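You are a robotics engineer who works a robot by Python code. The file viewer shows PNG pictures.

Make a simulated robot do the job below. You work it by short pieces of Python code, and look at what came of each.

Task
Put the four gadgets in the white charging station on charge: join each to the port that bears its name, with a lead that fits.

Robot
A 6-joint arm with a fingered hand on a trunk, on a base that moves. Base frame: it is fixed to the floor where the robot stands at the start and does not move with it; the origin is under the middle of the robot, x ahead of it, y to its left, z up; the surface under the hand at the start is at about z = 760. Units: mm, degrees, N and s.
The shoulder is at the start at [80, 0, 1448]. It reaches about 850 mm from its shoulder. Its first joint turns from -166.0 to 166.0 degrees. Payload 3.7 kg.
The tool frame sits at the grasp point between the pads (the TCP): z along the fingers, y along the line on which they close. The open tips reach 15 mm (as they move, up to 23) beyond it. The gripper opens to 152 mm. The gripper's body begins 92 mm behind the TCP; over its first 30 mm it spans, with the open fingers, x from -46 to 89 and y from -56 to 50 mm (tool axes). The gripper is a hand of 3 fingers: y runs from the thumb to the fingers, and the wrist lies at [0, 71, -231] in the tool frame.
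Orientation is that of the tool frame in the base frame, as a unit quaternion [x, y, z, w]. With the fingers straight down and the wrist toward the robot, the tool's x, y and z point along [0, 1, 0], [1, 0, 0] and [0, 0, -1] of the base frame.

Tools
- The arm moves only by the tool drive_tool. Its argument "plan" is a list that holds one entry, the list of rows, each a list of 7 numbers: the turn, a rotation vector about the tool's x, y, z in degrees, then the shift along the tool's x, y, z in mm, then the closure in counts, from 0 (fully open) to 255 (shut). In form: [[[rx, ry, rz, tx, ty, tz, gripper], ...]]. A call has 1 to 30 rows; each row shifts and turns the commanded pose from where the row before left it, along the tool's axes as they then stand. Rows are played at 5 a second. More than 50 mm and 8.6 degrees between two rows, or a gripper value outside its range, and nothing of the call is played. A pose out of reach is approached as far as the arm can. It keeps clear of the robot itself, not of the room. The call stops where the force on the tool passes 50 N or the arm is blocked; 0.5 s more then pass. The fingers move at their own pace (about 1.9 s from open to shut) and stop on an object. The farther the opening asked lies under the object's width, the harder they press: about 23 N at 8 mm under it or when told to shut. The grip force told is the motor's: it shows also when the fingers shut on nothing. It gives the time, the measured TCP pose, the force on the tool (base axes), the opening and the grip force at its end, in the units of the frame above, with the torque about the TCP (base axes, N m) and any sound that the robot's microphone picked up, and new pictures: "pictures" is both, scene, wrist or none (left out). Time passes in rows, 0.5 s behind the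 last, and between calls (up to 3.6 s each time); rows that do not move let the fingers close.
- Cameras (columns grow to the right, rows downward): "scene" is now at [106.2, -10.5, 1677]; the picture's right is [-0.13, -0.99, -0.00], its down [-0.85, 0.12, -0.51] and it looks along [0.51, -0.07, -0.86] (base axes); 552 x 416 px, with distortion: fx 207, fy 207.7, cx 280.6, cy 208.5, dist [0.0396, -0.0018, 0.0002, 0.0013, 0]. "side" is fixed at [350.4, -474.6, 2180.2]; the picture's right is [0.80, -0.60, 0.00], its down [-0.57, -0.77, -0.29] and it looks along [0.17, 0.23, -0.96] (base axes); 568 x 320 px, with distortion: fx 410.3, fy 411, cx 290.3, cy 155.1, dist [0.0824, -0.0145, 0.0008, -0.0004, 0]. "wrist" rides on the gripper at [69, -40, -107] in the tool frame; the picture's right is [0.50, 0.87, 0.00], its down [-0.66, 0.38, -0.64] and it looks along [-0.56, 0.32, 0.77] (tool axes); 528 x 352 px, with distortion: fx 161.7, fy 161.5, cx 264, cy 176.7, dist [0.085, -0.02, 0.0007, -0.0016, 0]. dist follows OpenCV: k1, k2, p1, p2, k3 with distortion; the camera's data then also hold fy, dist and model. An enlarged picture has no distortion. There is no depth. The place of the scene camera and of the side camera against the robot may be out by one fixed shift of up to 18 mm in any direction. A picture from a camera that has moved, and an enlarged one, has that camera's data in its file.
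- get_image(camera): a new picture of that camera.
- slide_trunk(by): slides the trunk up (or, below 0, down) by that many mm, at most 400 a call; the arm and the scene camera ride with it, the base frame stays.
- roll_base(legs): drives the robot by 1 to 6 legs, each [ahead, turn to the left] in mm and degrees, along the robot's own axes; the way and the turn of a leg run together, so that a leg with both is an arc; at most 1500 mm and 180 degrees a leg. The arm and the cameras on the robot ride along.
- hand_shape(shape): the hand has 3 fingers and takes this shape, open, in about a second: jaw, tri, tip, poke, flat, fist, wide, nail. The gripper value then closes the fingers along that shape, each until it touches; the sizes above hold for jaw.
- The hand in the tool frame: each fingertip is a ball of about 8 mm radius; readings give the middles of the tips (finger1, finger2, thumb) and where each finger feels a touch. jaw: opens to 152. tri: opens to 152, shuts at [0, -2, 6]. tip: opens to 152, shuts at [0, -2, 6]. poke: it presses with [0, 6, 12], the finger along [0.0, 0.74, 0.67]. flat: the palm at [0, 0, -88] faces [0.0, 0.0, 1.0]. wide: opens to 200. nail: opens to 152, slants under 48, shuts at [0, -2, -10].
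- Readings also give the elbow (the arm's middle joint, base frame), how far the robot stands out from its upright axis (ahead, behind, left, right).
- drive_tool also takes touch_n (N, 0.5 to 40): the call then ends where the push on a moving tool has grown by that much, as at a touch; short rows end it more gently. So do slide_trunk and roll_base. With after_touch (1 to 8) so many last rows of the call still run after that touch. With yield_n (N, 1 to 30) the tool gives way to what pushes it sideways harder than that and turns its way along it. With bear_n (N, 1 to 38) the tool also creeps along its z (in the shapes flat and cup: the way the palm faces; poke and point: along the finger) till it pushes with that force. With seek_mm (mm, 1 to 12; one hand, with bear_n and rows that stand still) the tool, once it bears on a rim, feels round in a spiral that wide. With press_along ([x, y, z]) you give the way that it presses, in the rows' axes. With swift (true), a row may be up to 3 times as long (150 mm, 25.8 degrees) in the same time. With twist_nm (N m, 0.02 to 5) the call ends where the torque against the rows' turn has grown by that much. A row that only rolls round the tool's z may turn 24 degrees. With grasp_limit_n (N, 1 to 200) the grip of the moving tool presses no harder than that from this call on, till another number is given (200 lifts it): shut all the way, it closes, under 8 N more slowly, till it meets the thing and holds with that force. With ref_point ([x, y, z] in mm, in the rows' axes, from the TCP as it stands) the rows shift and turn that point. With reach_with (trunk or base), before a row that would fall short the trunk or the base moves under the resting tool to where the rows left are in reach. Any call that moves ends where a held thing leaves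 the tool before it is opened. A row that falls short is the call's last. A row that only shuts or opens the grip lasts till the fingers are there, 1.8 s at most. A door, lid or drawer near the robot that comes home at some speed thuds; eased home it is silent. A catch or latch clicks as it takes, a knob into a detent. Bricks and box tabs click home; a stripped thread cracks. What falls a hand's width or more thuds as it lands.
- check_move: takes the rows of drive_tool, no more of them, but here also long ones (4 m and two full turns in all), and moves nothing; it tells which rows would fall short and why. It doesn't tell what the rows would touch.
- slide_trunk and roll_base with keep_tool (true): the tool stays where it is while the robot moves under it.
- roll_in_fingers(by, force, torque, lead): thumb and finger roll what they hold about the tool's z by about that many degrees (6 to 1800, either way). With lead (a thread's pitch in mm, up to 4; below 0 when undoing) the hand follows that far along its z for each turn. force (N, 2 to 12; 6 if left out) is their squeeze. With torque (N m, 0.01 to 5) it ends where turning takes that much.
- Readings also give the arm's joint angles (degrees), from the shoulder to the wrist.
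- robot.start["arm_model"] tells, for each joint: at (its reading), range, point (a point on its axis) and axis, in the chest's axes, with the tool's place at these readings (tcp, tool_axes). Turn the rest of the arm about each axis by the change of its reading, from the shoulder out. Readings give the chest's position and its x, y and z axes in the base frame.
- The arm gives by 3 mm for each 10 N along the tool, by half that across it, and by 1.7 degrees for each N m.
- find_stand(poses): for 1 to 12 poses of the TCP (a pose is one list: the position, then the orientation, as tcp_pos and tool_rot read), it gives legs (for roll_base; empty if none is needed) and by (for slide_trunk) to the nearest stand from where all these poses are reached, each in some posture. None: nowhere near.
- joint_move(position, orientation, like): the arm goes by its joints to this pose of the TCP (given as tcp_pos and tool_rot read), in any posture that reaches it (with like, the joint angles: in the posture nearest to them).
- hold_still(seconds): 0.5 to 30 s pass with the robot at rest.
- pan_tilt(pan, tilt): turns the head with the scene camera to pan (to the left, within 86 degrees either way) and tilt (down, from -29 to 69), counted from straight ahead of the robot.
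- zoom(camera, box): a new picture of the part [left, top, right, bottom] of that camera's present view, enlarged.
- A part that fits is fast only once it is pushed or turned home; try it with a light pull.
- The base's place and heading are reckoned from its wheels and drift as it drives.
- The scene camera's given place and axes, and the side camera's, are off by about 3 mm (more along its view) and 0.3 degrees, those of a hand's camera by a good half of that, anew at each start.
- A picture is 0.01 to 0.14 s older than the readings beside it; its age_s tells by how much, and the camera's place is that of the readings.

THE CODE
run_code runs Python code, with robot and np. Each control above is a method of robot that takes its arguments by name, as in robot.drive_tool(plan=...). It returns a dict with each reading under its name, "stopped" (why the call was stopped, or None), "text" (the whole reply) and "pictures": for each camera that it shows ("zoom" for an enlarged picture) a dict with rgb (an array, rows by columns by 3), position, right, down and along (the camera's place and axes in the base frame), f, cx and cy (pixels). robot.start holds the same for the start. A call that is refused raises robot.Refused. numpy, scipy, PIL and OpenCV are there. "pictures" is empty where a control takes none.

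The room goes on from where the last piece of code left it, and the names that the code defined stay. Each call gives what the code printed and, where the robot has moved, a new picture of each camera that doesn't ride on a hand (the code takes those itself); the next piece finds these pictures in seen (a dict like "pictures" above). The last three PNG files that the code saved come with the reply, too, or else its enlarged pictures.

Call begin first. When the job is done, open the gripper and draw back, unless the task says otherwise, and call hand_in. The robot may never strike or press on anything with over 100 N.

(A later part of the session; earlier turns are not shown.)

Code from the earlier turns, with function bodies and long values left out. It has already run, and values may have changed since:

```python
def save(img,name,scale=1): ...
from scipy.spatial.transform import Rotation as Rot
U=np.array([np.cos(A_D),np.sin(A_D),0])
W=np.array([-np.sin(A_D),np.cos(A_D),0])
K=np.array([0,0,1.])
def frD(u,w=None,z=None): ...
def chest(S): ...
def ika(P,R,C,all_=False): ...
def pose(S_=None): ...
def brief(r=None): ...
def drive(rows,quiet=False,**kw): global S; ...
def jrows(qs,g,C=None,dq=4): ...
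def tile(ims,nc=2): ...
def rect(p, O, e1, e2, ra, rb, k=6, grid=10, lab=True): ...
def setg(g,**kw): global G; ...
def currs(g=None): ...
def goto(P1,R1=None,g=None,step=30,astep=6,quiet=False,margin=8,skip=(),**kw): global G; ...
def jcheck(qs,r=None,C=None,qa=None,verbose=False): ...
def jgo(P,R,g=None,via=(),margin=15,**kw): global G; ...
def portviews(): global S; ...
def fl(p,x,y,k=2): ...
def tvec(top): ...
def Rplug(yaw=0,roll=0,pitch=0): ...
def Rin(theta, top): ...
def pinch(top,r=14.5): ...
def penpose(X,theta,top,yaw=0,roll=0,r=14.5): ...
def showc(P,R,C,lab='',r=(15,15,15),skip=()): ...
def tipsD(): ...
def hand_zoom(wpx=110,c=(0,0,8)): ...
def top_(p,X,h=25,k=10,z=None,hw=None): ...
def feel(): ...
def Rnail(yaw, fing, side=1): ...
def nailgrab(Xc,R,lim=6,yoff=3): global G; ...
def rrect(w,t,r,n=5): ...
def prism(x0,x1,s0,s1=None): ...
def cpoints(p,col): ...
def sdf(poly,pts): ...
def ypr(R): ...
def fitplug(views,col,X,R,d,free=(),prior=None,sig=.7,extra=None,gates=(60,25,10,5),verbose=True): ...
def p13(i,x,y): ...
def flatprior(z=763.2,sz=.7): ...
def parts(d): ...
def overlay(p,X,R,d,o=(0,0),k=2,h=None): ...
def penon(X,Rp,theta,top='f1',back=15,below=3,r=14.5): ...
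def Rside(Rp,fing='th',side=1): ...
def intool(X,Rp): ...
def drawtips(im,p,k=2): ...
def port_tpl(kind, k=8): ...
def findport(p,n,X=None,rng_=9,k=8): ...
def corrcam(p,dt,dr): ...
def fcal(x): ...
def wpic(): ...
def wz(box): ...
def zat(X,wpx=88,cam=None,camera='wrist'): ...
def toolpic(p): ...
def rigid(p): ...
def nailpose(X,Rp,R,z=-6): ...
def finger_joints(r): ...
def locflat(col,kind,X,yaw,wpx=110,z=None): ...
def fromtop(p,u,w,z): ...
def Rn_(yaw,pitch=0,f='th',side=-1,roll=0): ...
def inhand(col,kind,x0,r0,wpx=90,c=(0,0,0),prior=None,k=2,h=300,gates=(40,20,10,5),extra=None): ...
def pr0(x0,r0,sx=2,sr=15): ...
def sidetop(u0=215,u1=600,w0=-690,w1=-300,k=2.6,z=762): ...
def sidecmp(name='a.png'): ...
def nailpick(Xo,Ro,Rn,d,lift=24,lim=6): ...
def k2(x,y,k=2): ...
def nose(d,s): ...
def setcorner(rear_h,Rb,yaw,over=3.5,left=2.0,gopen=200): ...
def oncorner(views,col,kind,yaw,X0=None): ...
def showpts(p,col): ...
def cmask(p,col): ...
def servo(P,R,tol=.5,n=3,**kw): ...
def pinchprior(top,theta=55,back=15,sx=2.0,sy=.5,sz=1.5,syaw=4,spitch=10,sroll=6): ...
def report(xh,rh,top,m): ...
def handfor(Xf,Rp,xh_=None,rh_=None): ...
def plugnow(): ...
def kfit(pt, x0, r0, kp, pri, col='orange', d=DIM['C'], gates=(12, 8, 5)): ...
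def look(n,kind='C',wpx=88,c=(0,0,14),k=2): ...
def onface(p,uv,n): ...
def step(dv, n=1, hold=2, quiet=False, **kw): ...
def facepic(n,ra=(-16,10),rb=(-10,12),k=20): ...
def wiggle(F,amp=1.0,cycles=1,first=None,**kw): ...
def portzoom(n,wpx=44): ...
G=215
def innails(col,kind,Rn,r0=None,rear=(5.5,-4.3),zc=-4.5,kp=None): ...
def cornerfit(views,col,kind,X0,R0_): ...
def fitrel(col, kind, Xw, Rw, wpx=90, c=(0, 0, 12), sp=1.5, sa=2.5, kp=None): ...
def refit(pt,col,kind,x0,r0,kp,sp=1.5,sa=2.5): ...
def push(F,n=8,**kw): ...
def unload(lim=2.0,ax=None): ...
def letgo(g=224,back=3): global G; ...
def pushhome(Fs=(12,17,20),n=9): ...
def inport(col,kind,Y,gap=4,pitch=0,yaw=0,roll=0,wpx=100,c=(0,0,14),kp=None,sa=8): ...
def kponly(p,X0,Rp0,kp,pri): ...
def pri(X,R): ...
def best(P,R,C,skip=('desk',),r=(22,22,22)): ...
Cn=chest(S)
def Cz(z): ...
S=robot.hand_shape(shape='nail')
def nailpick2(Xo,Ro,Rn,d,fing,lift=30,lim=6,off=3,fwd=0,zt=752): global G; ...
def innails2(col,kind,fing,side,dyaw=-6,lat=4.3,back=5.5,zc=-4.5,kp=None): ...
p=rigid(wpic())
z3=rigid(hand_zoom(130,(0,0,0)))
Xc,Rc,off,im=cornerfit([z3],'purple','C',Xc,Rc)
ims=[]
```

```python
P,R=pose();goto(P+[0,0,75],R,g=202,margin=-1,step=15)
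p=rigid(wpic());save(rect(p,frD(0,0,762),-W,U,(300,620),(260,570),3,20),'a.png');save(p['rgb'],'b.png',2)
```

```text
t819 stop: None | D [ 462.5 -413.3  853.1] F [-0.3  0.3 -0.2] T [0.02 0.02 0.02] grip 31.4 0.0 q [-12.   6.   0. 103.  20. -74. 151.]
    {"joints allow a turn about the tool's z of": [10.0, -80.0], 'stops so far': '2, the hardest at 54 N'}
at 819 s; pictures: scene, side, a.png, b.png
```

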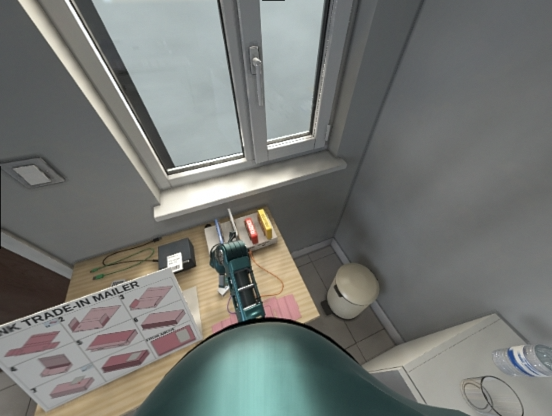

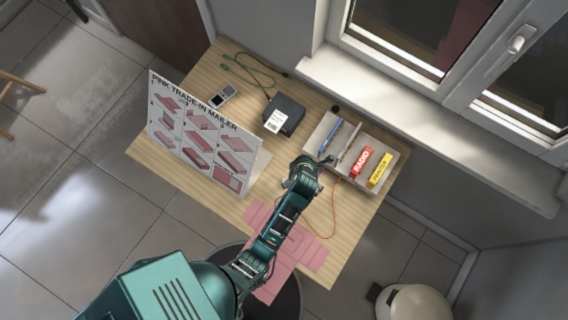

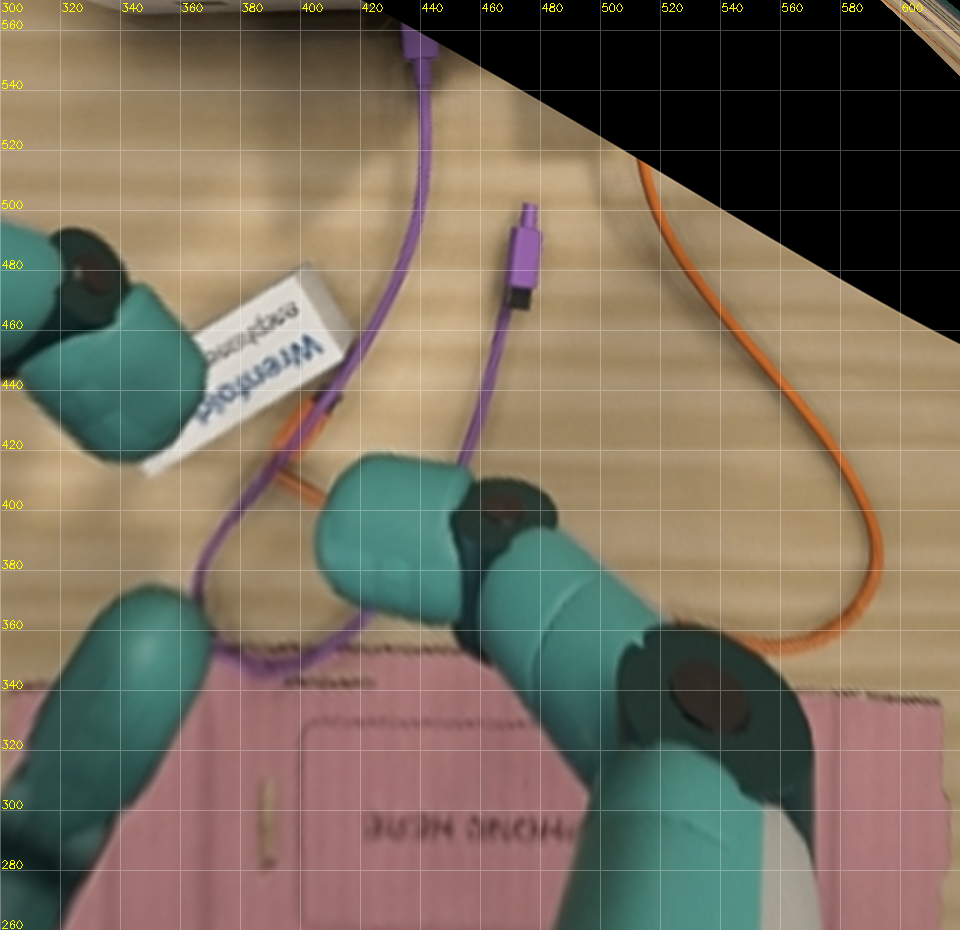

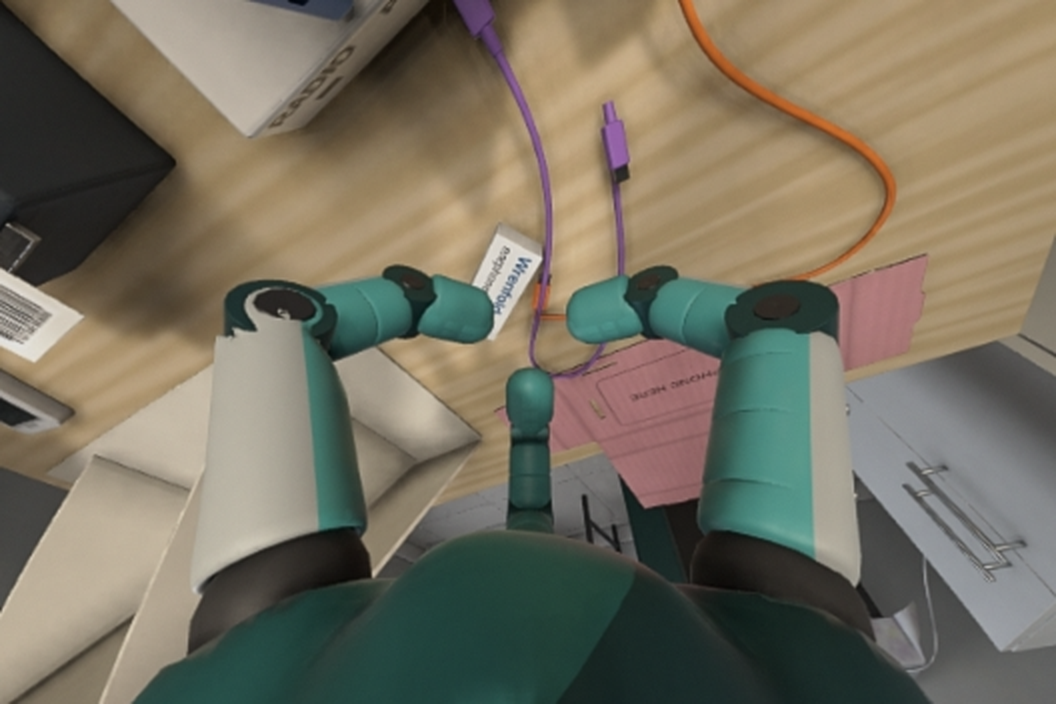

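```python
Rn=Rn_(-12,0)
jgo(frD(430,-480,850),Rn,g=212)
goto(frD(442,-459,795),Rn);feel()
p=rigid(zat(frD(455,-465,763),200));save(top_(p,frD(455,-465,762),55,7),'a.png')
```

```text
[-12.   7.   0. 103.  19. -75. 148.] [ 464. -421.  851.] (41.6, 'phone', 'th')
[-12.   7.   0. 103.  18. -75. 145.] [ 465. -428.  851.] (40.8, 'phone', 'th')
[-12.   7.   0. 102.  17. -76. 142.] [ 467. -434.  850.] (40.2, 'phone', 'th')
[-12.   7.   0. 102.  16. -76. 139.] [ 468. -441.  850.] (39.9, 'phone', 'th')
[-12.   7.   0. 102.  16. -77. 136.] [ 470. -447.  850.] (39.8, 'phone', 'th')
[-12.   7.   0. 102.  15. -77. 133.] [ 472. -454.  851.] (39.9, 'phone', 'th')
[-12.   7.   0. 102.  14. -78. 130.] [ 474. -460.  851.] (40.3, 'phone', 'th')
[-12.   7.   0. 102.  13. -78. 127.] [ 476. -466.  852.] (40.6, 'phone', 'th')
[-12.   7.   0. 102.  13. -79. 124.] [ 478. -471.  853.] (41.1, 'phone', 'th')
[-12.   7.   0. 101.  12. -79. 121.] [ 480. -477.  854.] (41.5, 'phone', 'th')
[-12.   8.   0. 101.  11. -80. 118.] [ 483. -482.  856.] (42.0, 'phone', 'th')
[-12.   8.   0. 101.  10. -80. 115.] [ 485. -487.  857.] (42.5, 'phone', 'th')
[-13.   8.   0. 101.   9. -81. 112.] [ 488. -492.  859.] (43.1, 'phone', 'th')
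[-13.   8.   0. 101.   9. -81. 109.] [ 490. -496.  861.] (43.9, 'phone', 'th')
[-13.   8.   0. 101.   8. -82. 106.] [ 493. -500.  863.] (44.8, 'phone', 'th')
[-13.   8.   0. 101.   7. -82. 103.] [ 496. -504.  865.] (45.8, 'phone', 'th')
[-13.   8.   0. 101.   6. -83. 100.] [ 499. -508.  867.] (46.6, 'reader', 'th')
[-13.   8.   0. 100.   6. -83.  97.] [ 502. -511.  869.] (45.6, 'reader', 'th')
[-13.   8.   0. 100.   5. -84.  94.] [ 505. -514.  871.] (44.7, 'reader', 'th')
[-13.   8.   0. 100.   4. -84.  91.] [ 508. -516.  873.] (43.6, 'reader', 'f1')
[-13.   8.   0. 100.   3. -85.  88.] [ 511. -519.  875.] (41.6, 'reader', 'f1')
[-13.   9.   0. 100.   2. -85.  85.] [ 514. -521.  877.] (39.6, 'reader', 'f1')
[-13.   9.   0. 100.   2. -86.  82.] [ 517. -523.  879.] (37.7, 'reader', 'f1')
[-13.   9.   0. 100.   1. -86.  79.] [ 520. -524.  882.] (35.8, 'reader', 'f1')
[-13.   9.   0.  99.   0. -87.  76.] [ 523. -525.  883.] (33.9, 'reader', 'f1')
[-14.   9.   0.  99.  -1. -87.  73.] [ 526. -526.  885.] (32.0, 'reader', 'f1')
[-14.   9.   0.  99.  -1. -88.  70.] [ 528. -527.  887.] (29.9, 'reader', 'f1')
[-14.   9.   0.  99.  -2. -88.  67.] [ 531. -527.  889.] (27.7, 'reader', 'f1')
[-14.   9.   0.  99.  -3. -89.  64.] [ 534. -528.  890.] (25.6, 'reader', 'f1')
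[-14.   9.   0.  99.  -4. -89.  61.] [ 537. -527.  892.] (23.5, 'reader', 'f1')
[-14.   9.   0.  99.  -5. -90.  58.] [ 539. -527.  893.] (21.3, 'reader', 'f1')
[-14.  10.   0.  98.  -5. -90.  55.] [ 541. -527.  894.] (19.1, 'reader', 'f1')
[-14.  10.   0.  98.  -6. -91.  52.] [ 544. -526.  895.] (16.9, 'reader', 'f1')
[-14.  10.   0.  98.  -7. -91.  49.] [ 546. -525.  896.] (14.6, 'reader', 'f1')
[-14.  10.   0.  98.  -8. -92.  46.] [ 548. -524.  897.] (11.9, 'reader', 'f1')
[-14.  10.   0.  98.  -8. -92.  43.] [ 550. -523.  897.] (9.0, 'reader', 'f1')
[-14.  10.   0.  98.  -9. -93.  40.] [ 551. -521.  897.] (6.0, 'reader', 'f1')
[-14.  10.   0.  98. -10. -93.  37.] [ 553. -520.  898.] (3.0, 'reader', 'f1')
[-15.  10.   0.  98. -11. -94.  34.] [ 554. -518.  898.] (0.2, 'reader', 'f1')
[-15.  10.   0.  97. -12. -94.  31.] [ 555. -516.  897.] (-2.4, 'reader', 'f1')
[-15.  10.   0.  97. -12. -95.  28.] [ 556. -514.  897.] (-5.5, 'reader', 'f1')
[-15.  10.   0.  97. -13. -95.  25.] [ 557. -513.  897.] (-7.7, 'reader', 'f1')
[-15.  11.   0.  97. -14. -96.  22.] [ 558. -511.  896.] (-9.5, 'reader', 'f1')
[-15.  11.   0.  97. -15. -96.  19.] [ 558. -508.  895.] (-11.5, 'reader', 'f1')
[-15.  11.   0.  97. -15. -97.  16.] [ 558. -506.  894.] (-11.8, 'reader', 'f1')
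[-15.  11.   0.  97. -16. -97.  13.] [ 558. -504.  893.] (-10.1, 'reader', 'f1')
[-15.  11.   0.  96. -17. -98.  10.] [ 557. -502.  891.] (-7.1, 'reader', 'f1')
[-15.  11.   0.  96. -18. -98.   7.] [ 557. -500.  890.] (-4.8, 'reader', 'f1')
[-15.  11.   0.  96. -19. -99.   4.] [ 556. -498.  889.] (-2.1, 'reader', 'f1')
[-15.  11.   0.  96. -19. -99.   1.] [ 555. -496.  887.] (1.1, 'reader', 'f1')
[ -15.   11.    0.   96.  -20. -100.   -2.] [ 554. -494.  885.] (3.9, 'reader', 'f1')
[ -15.   11.    0.   96.  -21. -100.   -5.] [ 552. -492.  883.] (7.0, 'reader', 'f1')
[ -16.   12.    0.   96.  -22. -101.   -8.] [ 550. -490.  881.] (10.2, 'reader', 'f1')
[ -16.   12.    0.   96.  -22. -101.  -12.] [ 548. -488.  879.] (13.4, 'reader', 'f1')
[ -16.   12.    0.   95.  -23. -102.  -15.] [ 546. -486.  877.] (16.5, 'reader', 'f2')
[ -16.   12.    0.   95.  -24. -102.  -18.] [ 543. -485.  875.] (15.8, 'reader', 'f2')
[ -16.   12.    0.   95.  -25. -103.  -21.] [ 540. -483.  873.] (14.9, 'reader', 'f2')
[ -16.   12.    0.   95.  -26. -103.  -24.] [ 537. -482.  871.] (13.6, 'reader', 'f2')
[ -16.   12.    0.   95.  -26. -104.  -27.] [ 534. -480.  869.] (12.1, 'reader', 'f2')
[ -16.   12.    0.   95.  -27. -104.  -30.] [ 530. -479.  867.] (11.0, 'reader', 'f2')
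[ -16.   12.    0.   95.  -28. -105.  -33.] [ 527. -478.  865.] (10.6, 'reader', 'f2')
[ -16.   12.    0.   94.  -29. -105.  -36.] [ 523. -477.  863.] (11.0, 'reader', 'f2')
[ -16.   12.    0.   94.  -29. -106.  -39.] [ 518. -476.  861.] (12.2, 'reader', 'f2')
[ -16.   13.    0.   94.  -30. -106.  -42.] [ 514. -476.  859.] (13.5, 'reader', 'f2')
[ -16.   13.    0.   94.  -31. -107.  -45.] [ 509. -475.  857.] (14.7, 'reader', 'f2')
[ -17.   13.    0.   94.  -32. -107.  -48.] [ 505. -475.  856.] (16.4, 'reader', 'f2')
[ -17.   13.    0.   94.  -33. -108.  -51.] [ 500. -474.  854.] (18.1, 'reader', 'f2')
[ -17.   13.    0.   94.  -33. -108.  -54.] [ 495. -474.  853.] (20.0, 'reader', 'f2')
[ -17.   13.    0.   93.  -34. -109.  -57.] [ 489. -474.  852.] (22.6, 'reader', 'f2')
[ -17.   13.    0.   93.  -35. -109.  -60.] [ 484. -474.  851.] (25.7, 'reader', 'f2')
[ -17.   13.    0.   93.  -36. -110.  -63.] [ 478. -474.  850.] (29.1, 'reader', 'f2')
[ -17.   13.    0.   93.  -36. -110.  -66.] [ 472. -475.  849.] (32.7, 'reader', 'f2')
[ -17.   13.    0.   93.  -37. -111.  -69.] [ 467. -475.  849.] (36.5, 'reader', 'f2')
[ -17.   14.    0.   93.  -38. -111.  -72.] [ 461. -476.  848.] (40.6, 'reader', 'f2')
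[ -17.   14.    0.   93.  -39. -112.  -75.] [ 455. -476.  848.] (44.9, 'reader', 'f2')
[ -17.   14.    0.   93.  -40. -112.  -78.] [ 449. -477.  848.] (49.5, 'reader', 'f2')
[ -17.   14.    0.   92.  -40. -113.  -81.] [ 442. -478.  849.] (54.3, 'reader', 'f2')
[ -17.   14.    0.   92.  -41. -113.  -84.] [ 436. -479.  849.] (59.2, 'reader', 'f2')
[ -18.   14.    0.   92.  -42. -114.  -87.] [ 430. -480.  850.] (64.4, 'reader', 'f2')
Traceback (most recent call last):
  File "code181", line 2, in <module>
    jgo(frD(430,-480,850),Rn,g=212)
    ~~~^^^^^^^^^^^^^^^^^^^^^^^^^^^^
  File "code26", line 47, in jgo
    jcheck(qs,verbose=True);raise Exception('refused %s'%(c,))
                            ^^^^^^^^^^^^^^^^^^^^^^^^^^^^^^^^^^
Exception: refused (-11.8, 'reader', 'f1')
at 819 s; pictures: none, as the robot has not moved
```

```python
VIAS=[[1,-2,0,117,38,-99,45],[1,-10,0,125,0,-105,0],[5,-15,0,128,0,-108,60],[5,-15,0,128,0,-108,-60],[10,-20,0,125,0,-108,0]]
def jgo2(P,R,g=None,margin=15,**kw):
    global G
    if g is not None: G=g
    ss=ika(P,R,chest(S))
    if not ss: raise Exception('no ik')
    q0=np.array(S['joint angles']);q1=min(ss,key=lambda s:np.abs(s[0]-q0).sum())[0] if kw.get('q') is None else min(ss,key=lambda s:np.abs(s[0]-np.array(kw['q'])).sum())[0]
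    kw.pop('q',None)
    cands=[[]]
    for dq2,dq4 in ((-8,12),(-15,22),(-20,30)):
        vs=[]
        for t in (.15,.85):
            q=q0+t*(q1-q0);q[1]+=dq2;q[3]=min(q[3]+dq4,140);vs.append(q)
        cands.append(vs)
    cands+=[[v] for v in VIAS]
    for via in cands:
        c=jcheck(list(via)+[q1])
        if c[0]>=margin: break
    else: raise Exception('no clear joint path')
    print('via',[np.round(v) for v in via],c)
    rows,path=jrows(list(via)+[q1],G);drive(rows,True,**kw)
    if S['stopped']: raise Exception('stopped')
    goto(P,R,margin=-99)
Rn=Rn_(108,0)
goto(frD(442,-459,830),Rn,g=212,quiet=True)
goto(frD(442,-459,795),Rn);feel()
p=rigid(zat(frD(455,-465,763),200));save(top_(p,frD(455,-465,762),55,7),'a.png')
```

```text
t821 stop: None | D [ 439.3 -458.6  795.4] F [0.4 0.1 0.2] T [0.03 0.04 0.02] grip 25.2 0.0 q [ -6.   1.   0.  97.  17. -61. 153.]
    {"joints allow a turn about the tool's z of": [10.0, -100.0], 'stops so far': '2, the hardest at 54 N'}
tips [[17.6, 10.8, -10.6], [-17.2, 9.9, -9.2], [-0.4, -21.0, -10.2]] touch None
  tipsD [[434.5, -478.7, 806.0], [424.5, -445.3, 804.6], [459.1, -451.7, 805.6]]  touchD []
at 821 s; pictures: scene, side, a.png
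```

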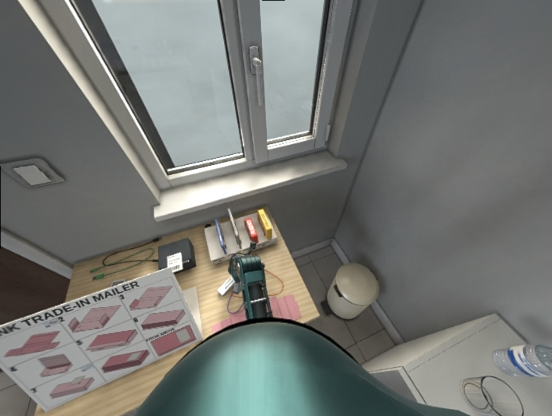

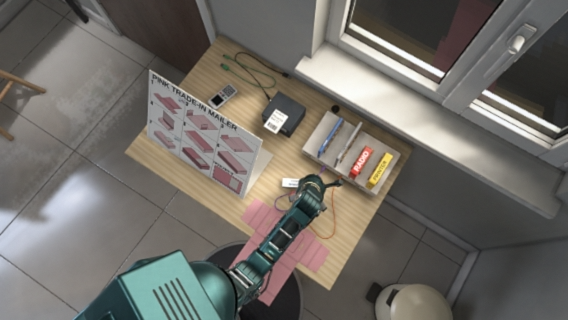

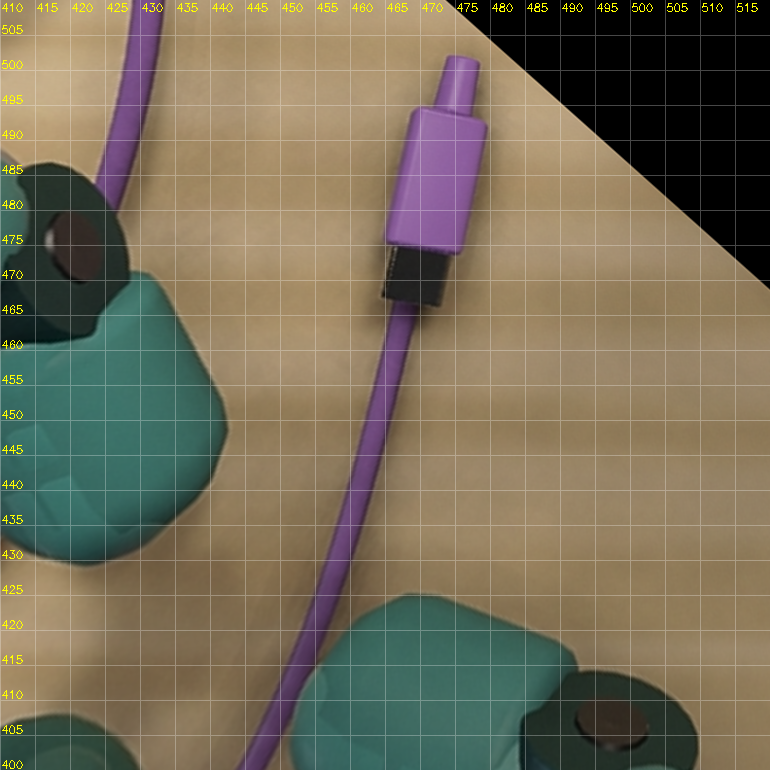

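```python
P=frD(436,-461,0)-2*(Rn@tvec('f1'));P[2]=769
goto(P,Rn,margin=0,skip=('desk',),touch_n=4,step=8,quiet=True)
P[2]=752;goto(P,Rn,margin=0,skip=('desk',),touch_n=3,step=1.2,quiet=True)
G=255;drive([[0,0,0,0,0,0,G]]*10,True,grasp_limit_n=6,bear_n=2);feel()
i0=hand_zoom(150,(0,0,0))['rgb']
step(6*K,2,1);feel()
i1=hand_zoom(150,(0,0,0))['rgb'];save(tile([i0,i1]),'a.png',1.2)
```

```text
t825 stop: stopped in row 13: the force on the tool changed by as much as was asked; the commanded pose now lies on the row's line, as far along as the tool got | D [ 436.6 -460.8  757.7] F [-1.   0.1  0.9] T [ 0.01 -0.    0.01] grip 25.6 0.2 q [ -5.   1.   0.  89.  19. -54. 150.]
    {'touch': [None, None, [0.7, -21.1, -2.6]], "joints allow a turn about the tool's z of": [10.0, -130.0], 'stops so far': '2, the hardest at 54 N', 'stopped in row 13': "the force on the tool changed by as much as was asked; the commanded pose now lies on the row's line, as far along as the tool got"}
tips [[7.4, 3.6, -8.8], [-6.6, 3.9, -9.7], [0.7, -6.7, -9.0]] touch [[7.3, 3.7, -0.2], None, [-0.3, -3.6, -1.5]]
  tipsD [[436.0, -468.6, 769.0], [431.3, -455.4, 769.9], [443.7, -459.0, 769.2]]  touchD [[435.9, -468.5, 760.4], None, [440.4, -459.0, 761.7]]
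t829 stop: None | D [ 436.4 -460.2  765. ] F [-0.4 -0.1  0.3] T [0.   0.   0.01] grip 0.3 5.9 q [ -5.   0.   0.  91.  19. -55. 150.]
    {"joints allow a turn about the tool's z of": [10.0, -120.0], 'stops so far': '2, the hardest at 54 N'}
tips [[7.4, 3.6, -8.8], [-6.6, 3.9, -9.7], [0.7, -6.7, -9.0]] touch None
  tipsD [[435.2, -468.3, 773.8], [430.6, -455.1, 774.7], [442.9, -458.8, 774.0]]  touchD []
at 829 s; pictures: scene, side, a.png
```

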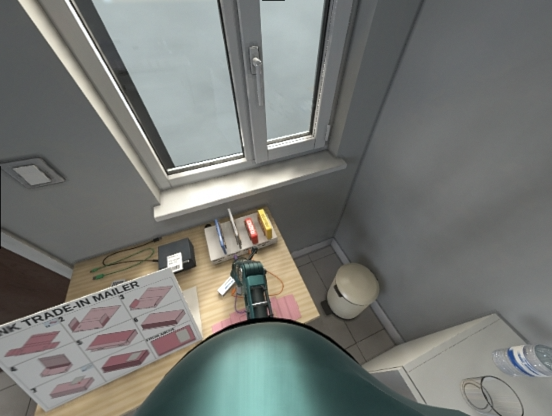

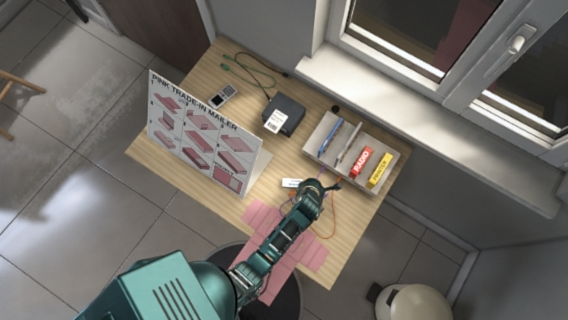

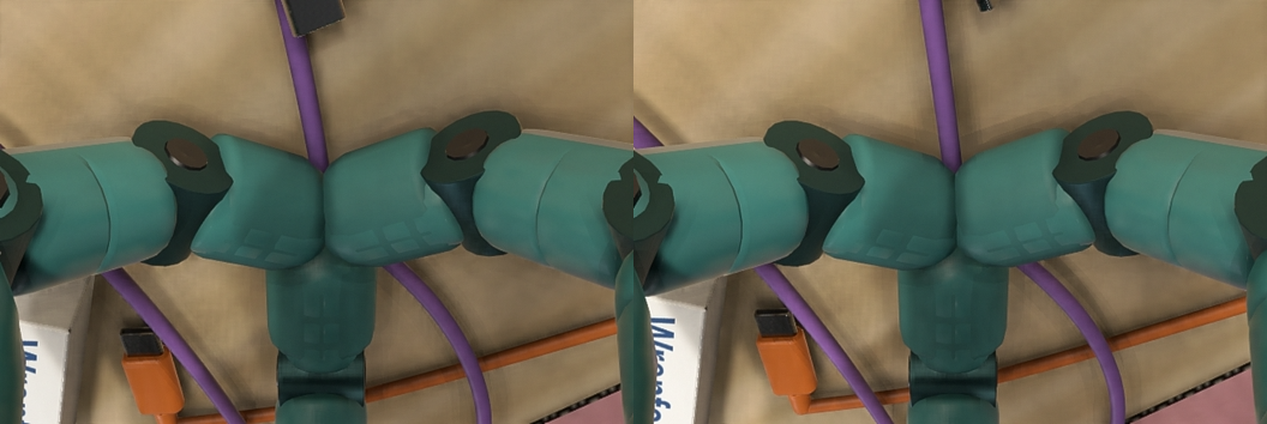

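```python
step(20*K,3,1);i0=hand_zoom(200,(0,0,0))['rgb']
setg(205,grasp_limit_n=200);P,R=pose();goto(frD(460,-470,800),R)
p=rigid(zat(frD(465,-470,763),200));save(top_(p,frD(465,-470,762),55,7),'a.png');save(i0,'b.png',1.5)
```

```text
t830 stop: None | D [ 436.6 -461.5  784.5] F [ 0.5 -0.1 -0.2] T [-0.01 -0.02  0.01] grip 0.3 6.3 q [ -5.   0.   0.  95.  18. -59. 152.]
    {"joints allow a turn about the tool's z of": [10.0, -100.0], 'stops so far': '2, the hardest at 54 N'}
t833 stop: None | D [ 460.7 -469.4  801.2] F [ 0.7 -1.1  0. ] T [-0.02  0.01 -0.02] grip 28.9 0.1 q [ -4.   5.   0.  94.  18. -62. 151.]
    {"joints allow a turn about the tool's z of": [10.0, -100.0], 'stops so far': '2, the hardest at 54 N'}
at 833 s; pictures: scene, side, a.png, b.png
```

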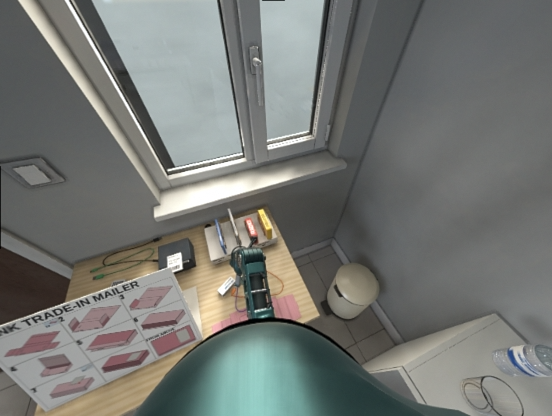

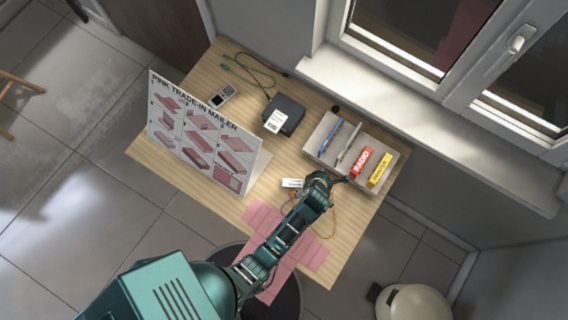

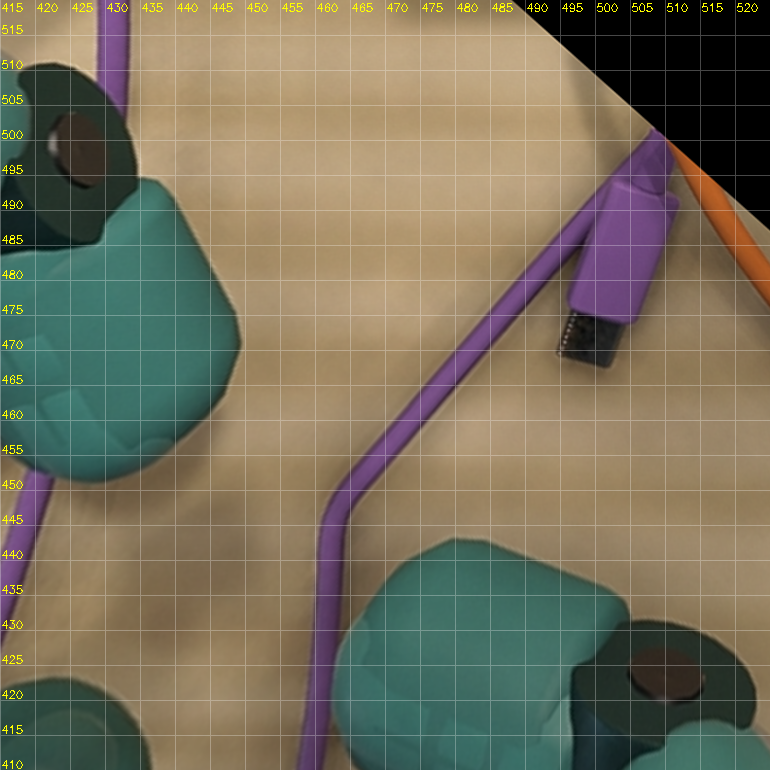

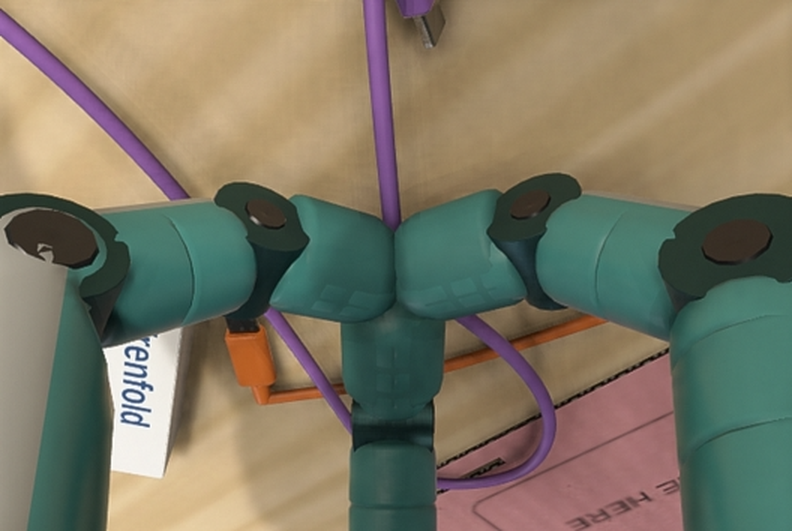

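```python
def cordgrab(u,w,Rn,fing,g=212):
    global G
    P=frD(u,w,0)-2*(Rn@tvec(fing));P[2]=785
    goto(P,Rn,g=g,margin=0,skip=('desk',),touch_n=4,step=10,quiet=True)
    P[2]=767;goto(P,Rn,margin=0,skip=('desk',),touch_n=4,step=6,quiet=True)
    P[2]=752;goto(P,Rn,margin=0,skip=('desk',),touch_n=3,step=1.5,quiet=True)
    G=255;drive([[0,0,0,0,0,0,G]]*10,True,grasp_limit_n=6,bear_n=2)
    step(8*K,2,1,True)
Rn=Rn_(115,0)
cordgrab(432,-461,Rn,'f1')
ims=[wpic()['rgb']]
for u,w in ((405,-490),(375,-520),(350,-545)):
    goto(frD(u,w,771),Rn,step=8,margin=0,skip=('desk',),quiet=True);ims.append(wpic()['rgb'])
save(tile(ims),'a.png',1.2)
p=rigid(wpic());save(rect(p,frD(0,0,762),-W,U,(340,660),(260,570),3,20),'b.png')
```

```text
t838 stop: stopped in row 8: the force on the tool changed by as much as was asked; the commanded pose now lies on the row's line, as far along as the tool got | D [ 432.1 -457.8  758.5] F [ 0.1 -0.3  0.7] T [ 0.01 -0.    0.  ] grip 25.5 0.0 q [ -4.   1.   0.  89.  24. -56. 141.]
    {'touch': [None, [-18.2, 10.0, -2.6], [0.0, -20.8, -1.5]], "joints allow a turn about the tool's z of": [20.0, -120.0], 'stops so far': '2, the hardest at 54 N', 'stopped in row 8': "the force on the tool changed by as much as was asked; the commanded pose now lies on the row's line, as far along as the tool got"}
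at 846 s; pictures: scene, side, a.png, b.png
```

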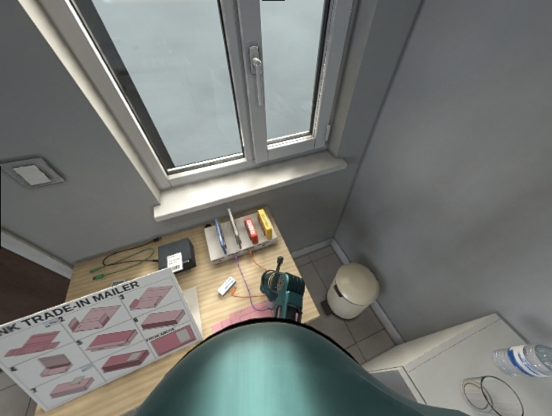

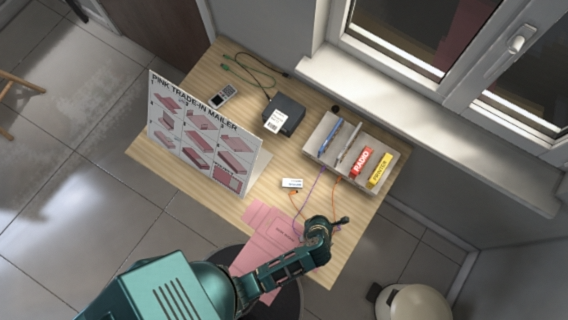

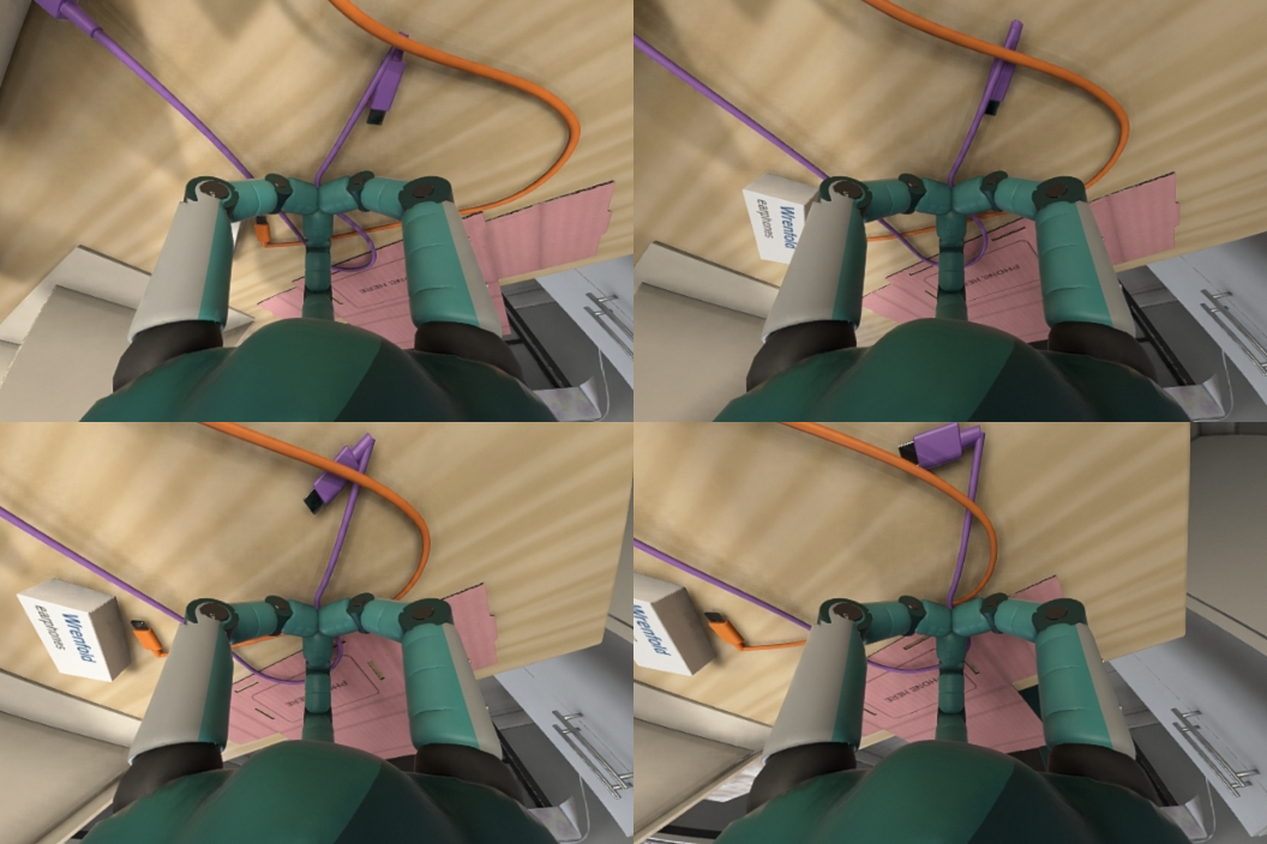

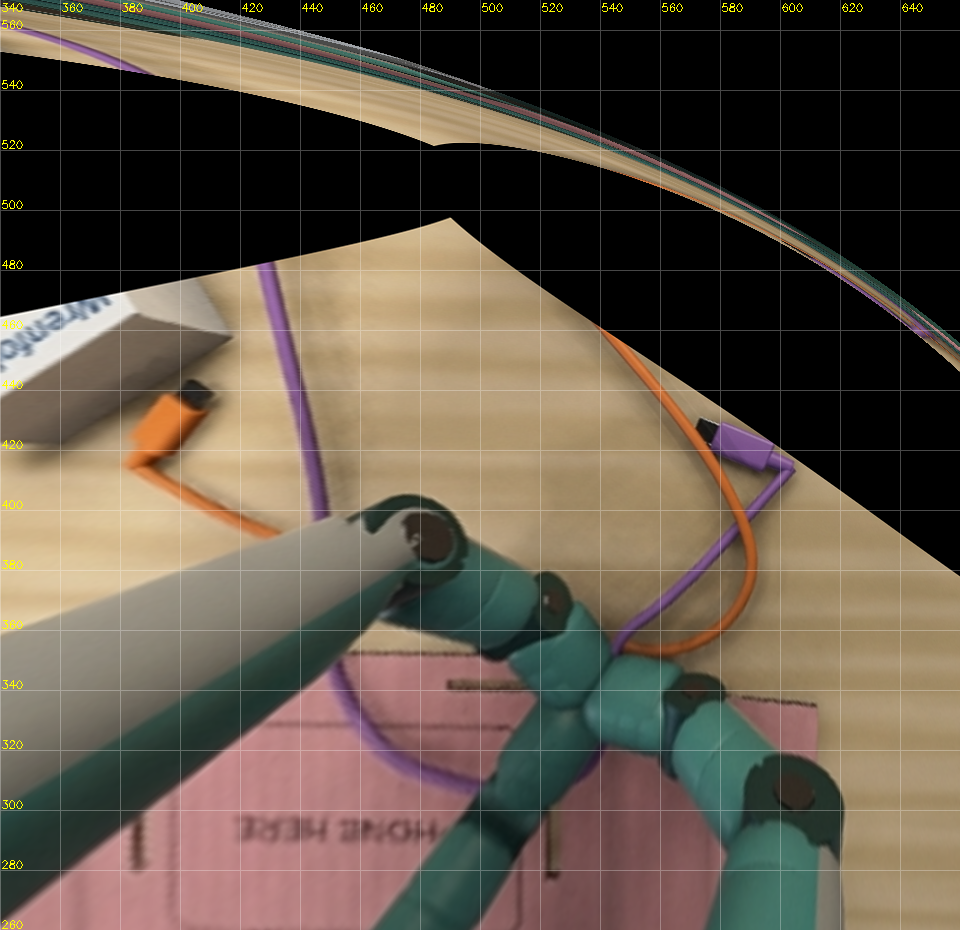

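```python
ims=[]
for u,w,yw in ((315,-510,115),(315,-490,135),(365,-535,175),(330,-548,175)):
    goto(frD(u,w,772),Rn_(yw,0),step=8,astep=4,margin=0,skip=('desk',),quiet=True);ims.append(wpic()['rgb'])
save(tile(ims),'a.png',1.2);brief()
p=rigid(wpic());save(rect(p,frD(0,0,762),-W,U,(340,660),(260,570),3,20),'b.png')
```

```text
t853 stop: None | D [ 328.7 -546.7  773.1] F [-0.2  0.2 -0.2] T [-0.    0.02 -0.02] grip 0.0 6.0 q [  22.    1.    0.   92.   37. -110.   70.]
    {"joints allow a turn about the tool's z of": [100.0, -10.0], 'stops so far': '2, the hardest at 54 N'}
at 854 s; pictures: scene, side, a.png, b.png
```

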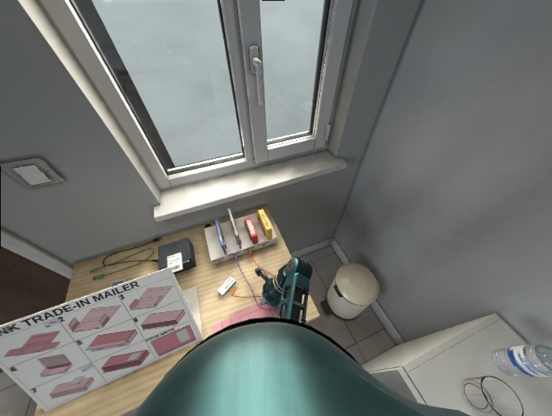

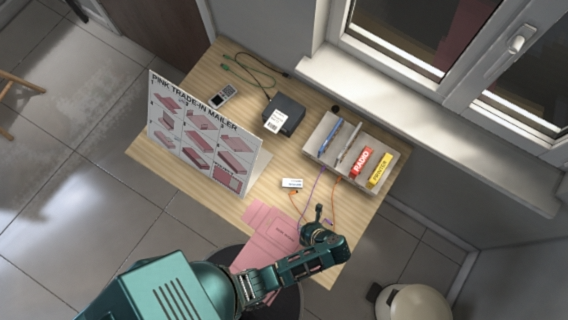

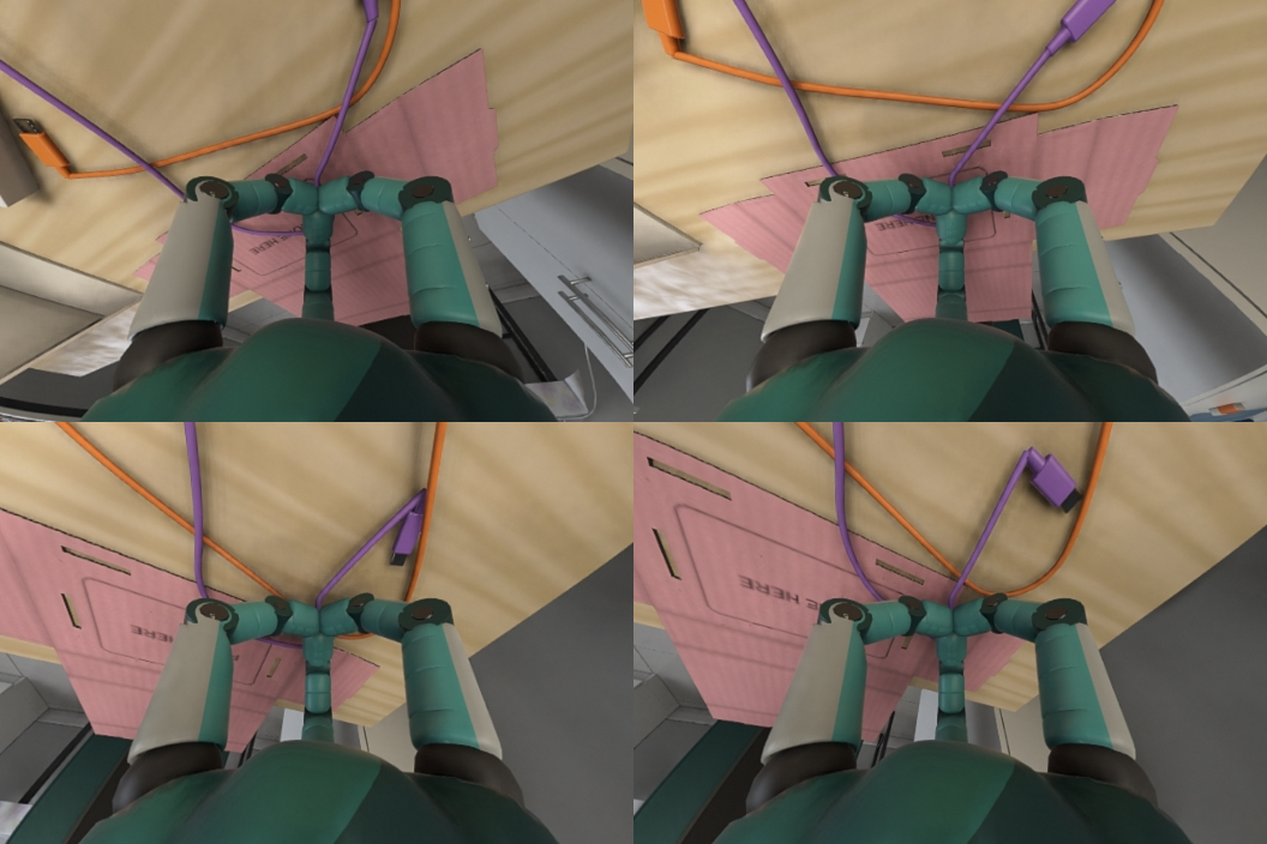

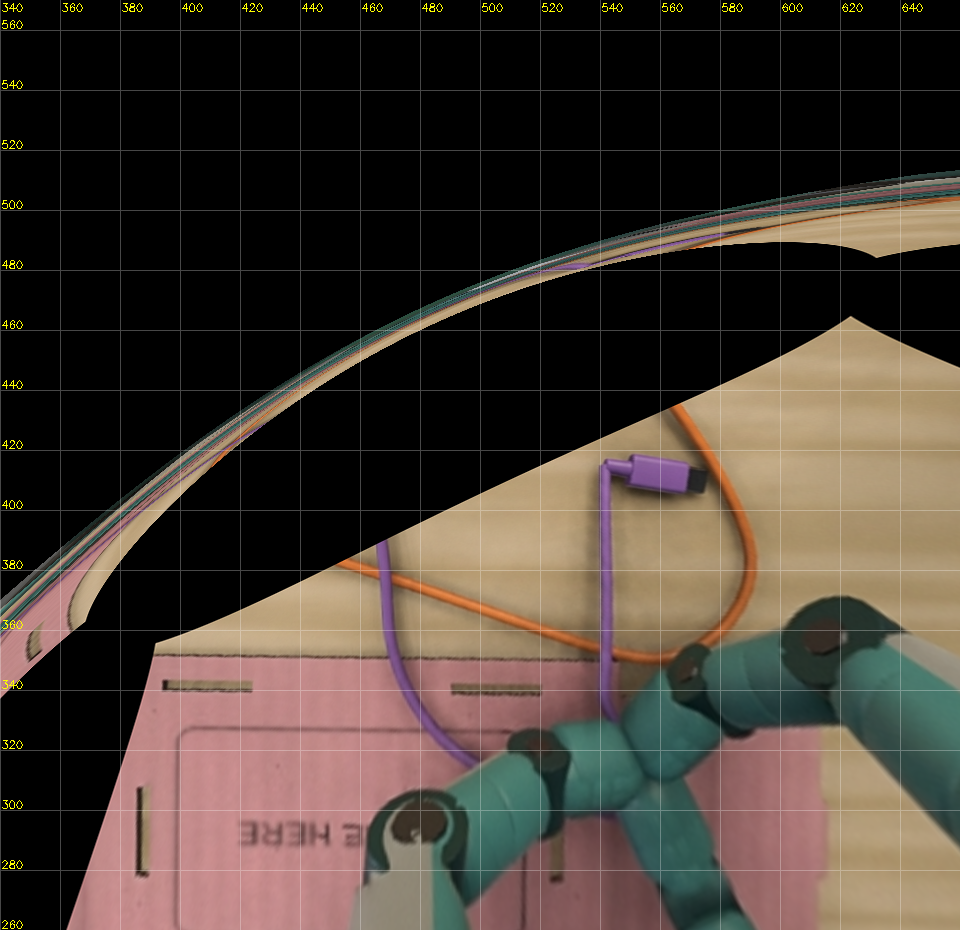

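```python
for yw in (-60,-75,-90): print(yw,best(frD(425,-513,765),Rn_(yw,0),Cn)[1:],best(frD(425,-513,800),Rn_(yw,0),Cn)[1:])
for u,w,yw in ((358,-505,175),(335,-497,175)):
    goto(frD(u,w,772),Rn_(yw,0),step=8,astep=4,margin=0,skip=('desk',),quiet=True)
goto(frD(335,-497,765),step=3,margin=0,skip=('desk',),touch_n=2,quiet=True)
setg(215,grasp_limit_n=200);drive([[0,0,0,0,0,0,G]]*2,True)
goto(frD(335,-497,780),step=5,margin=0,skip=('desk',),quiet=True)
goto(frD(420,-490,850),Rn_(150,0),g=202)
p=rigid(wpic());save(rect(p,frD(0,0,762),-W,U,(340,660),(260,570),3,20),'b.png')
```

```text
-60 () ()
-75 () ()
-90 () ()
t862 stop: None | D [ 420.  -490.2  846.9] F [0.5 0.3 0.3] T [0.01 0.04 0.01] grip 30.0 0.0 q [  6.   6.   0. 102.  39. -96. 111.]
    {"joints allow a turn about the tool's z of": [60.0, -30.0], 'stops so far': '2, the hardest at 54 N'}
at 862 s; pictures: scene, side, b.png
```

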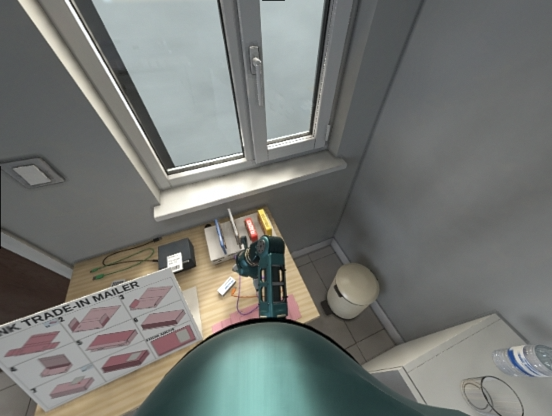

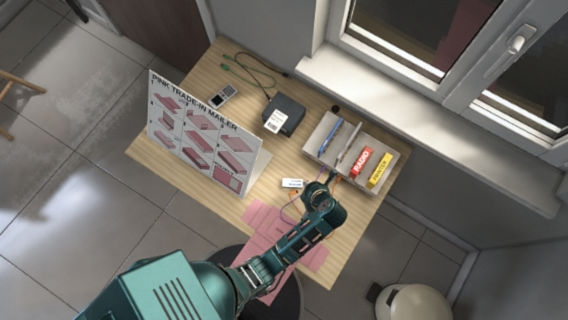

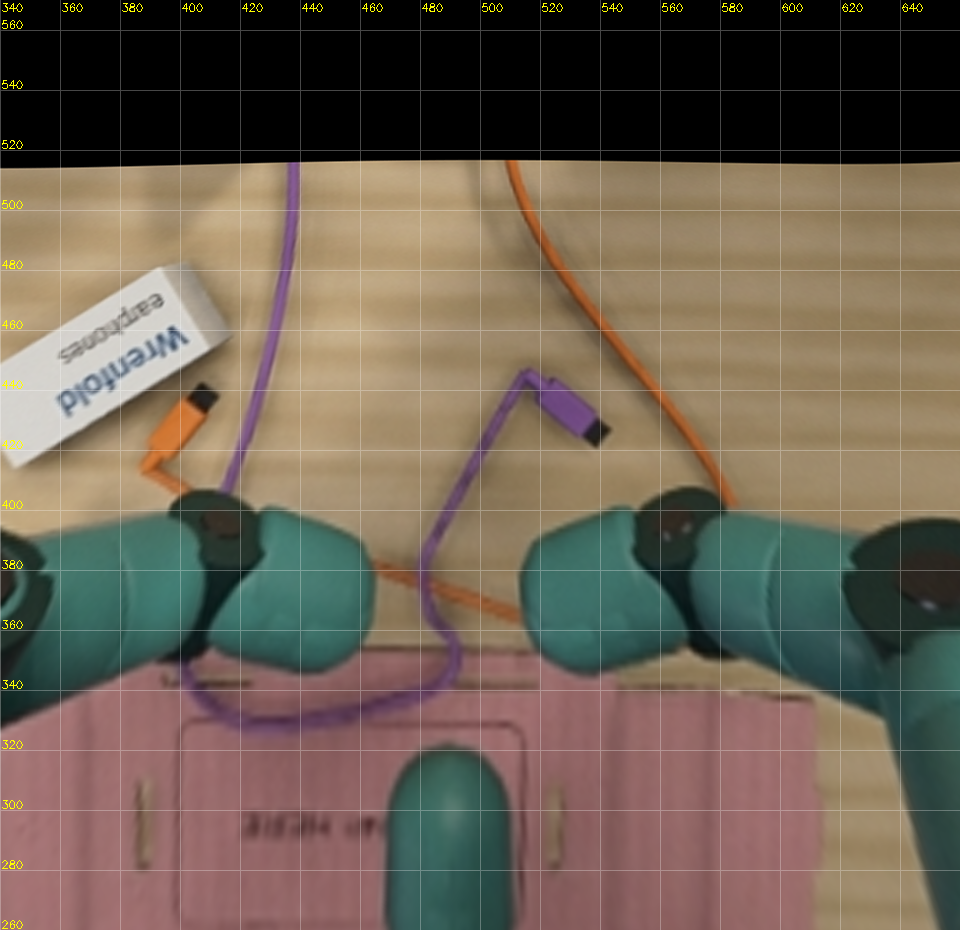

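```python
Rn=Rnail(-127,'f1',-1);print(np.degrees(Rot.from_matrix(Rn.T@Rn_(-7,0)).magnitude()))
jgo2(frD(430,-530,830),Rn)
goto(frD(434,-530,795)-3*Rn@tvec('f1'),Rn);feel()
Xo,Ro,im=locflat('purple','C',frD(429,-536,763),-127);save(im,'a.png')
p=rigid(zat(frD(434,-530,763),170));save(top_(p,frD(434,-530,762),50,7),'b.png')
```

```text
8.372650567109417e-16
via [] (22.8, 'radio', 'f1')
t874 stop: None | D [ 429.9 -531.7  829.1] F [-0.1  0.  -0.9] T [ 0.01 -0.04  0.02] grip 30.0 0.0 q [ -10.   12.    0.   90.  -41. -103.  -94.]
    {"joints allow a turn about the tool's z of": [20.0, -70.0], 'stops so far': '2, the hardest at 54 N'}
t875 stop: None | D [ 437.5 -529.2  795.1] F [-0.9  0.  -0.2] T [ 0.02  0.   -0.02] grip 30.0 0.1 q [-10.  14.   0.  81. -40. -97. -88.]
    {"joints allow a turn about the tool's z of": [30.0, -80.0], 'stops so far': '2, the hardest at 54 N'}
tips [[20.9, 11.6, -10.2], [-20.8, 11.9, -9.7], [0.2, -23.8, -10.2]] touch None
  tipsD [[418.2, -515.1, 805.4], [459.6, -520.1, 804.8], [434.2, -552.9, 805.2]]  touchD []
fit D [ 429.3 -536.4  763.1] ypr [-130.5    0.    -0. ] n [141] cost 1.7 sd [0.19 0.28 0.29 0.5  0.69 0.58] {} off mm [[0.0, -0.0]]
at 875 s; pictures: scene, side, a.png, b.png
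```

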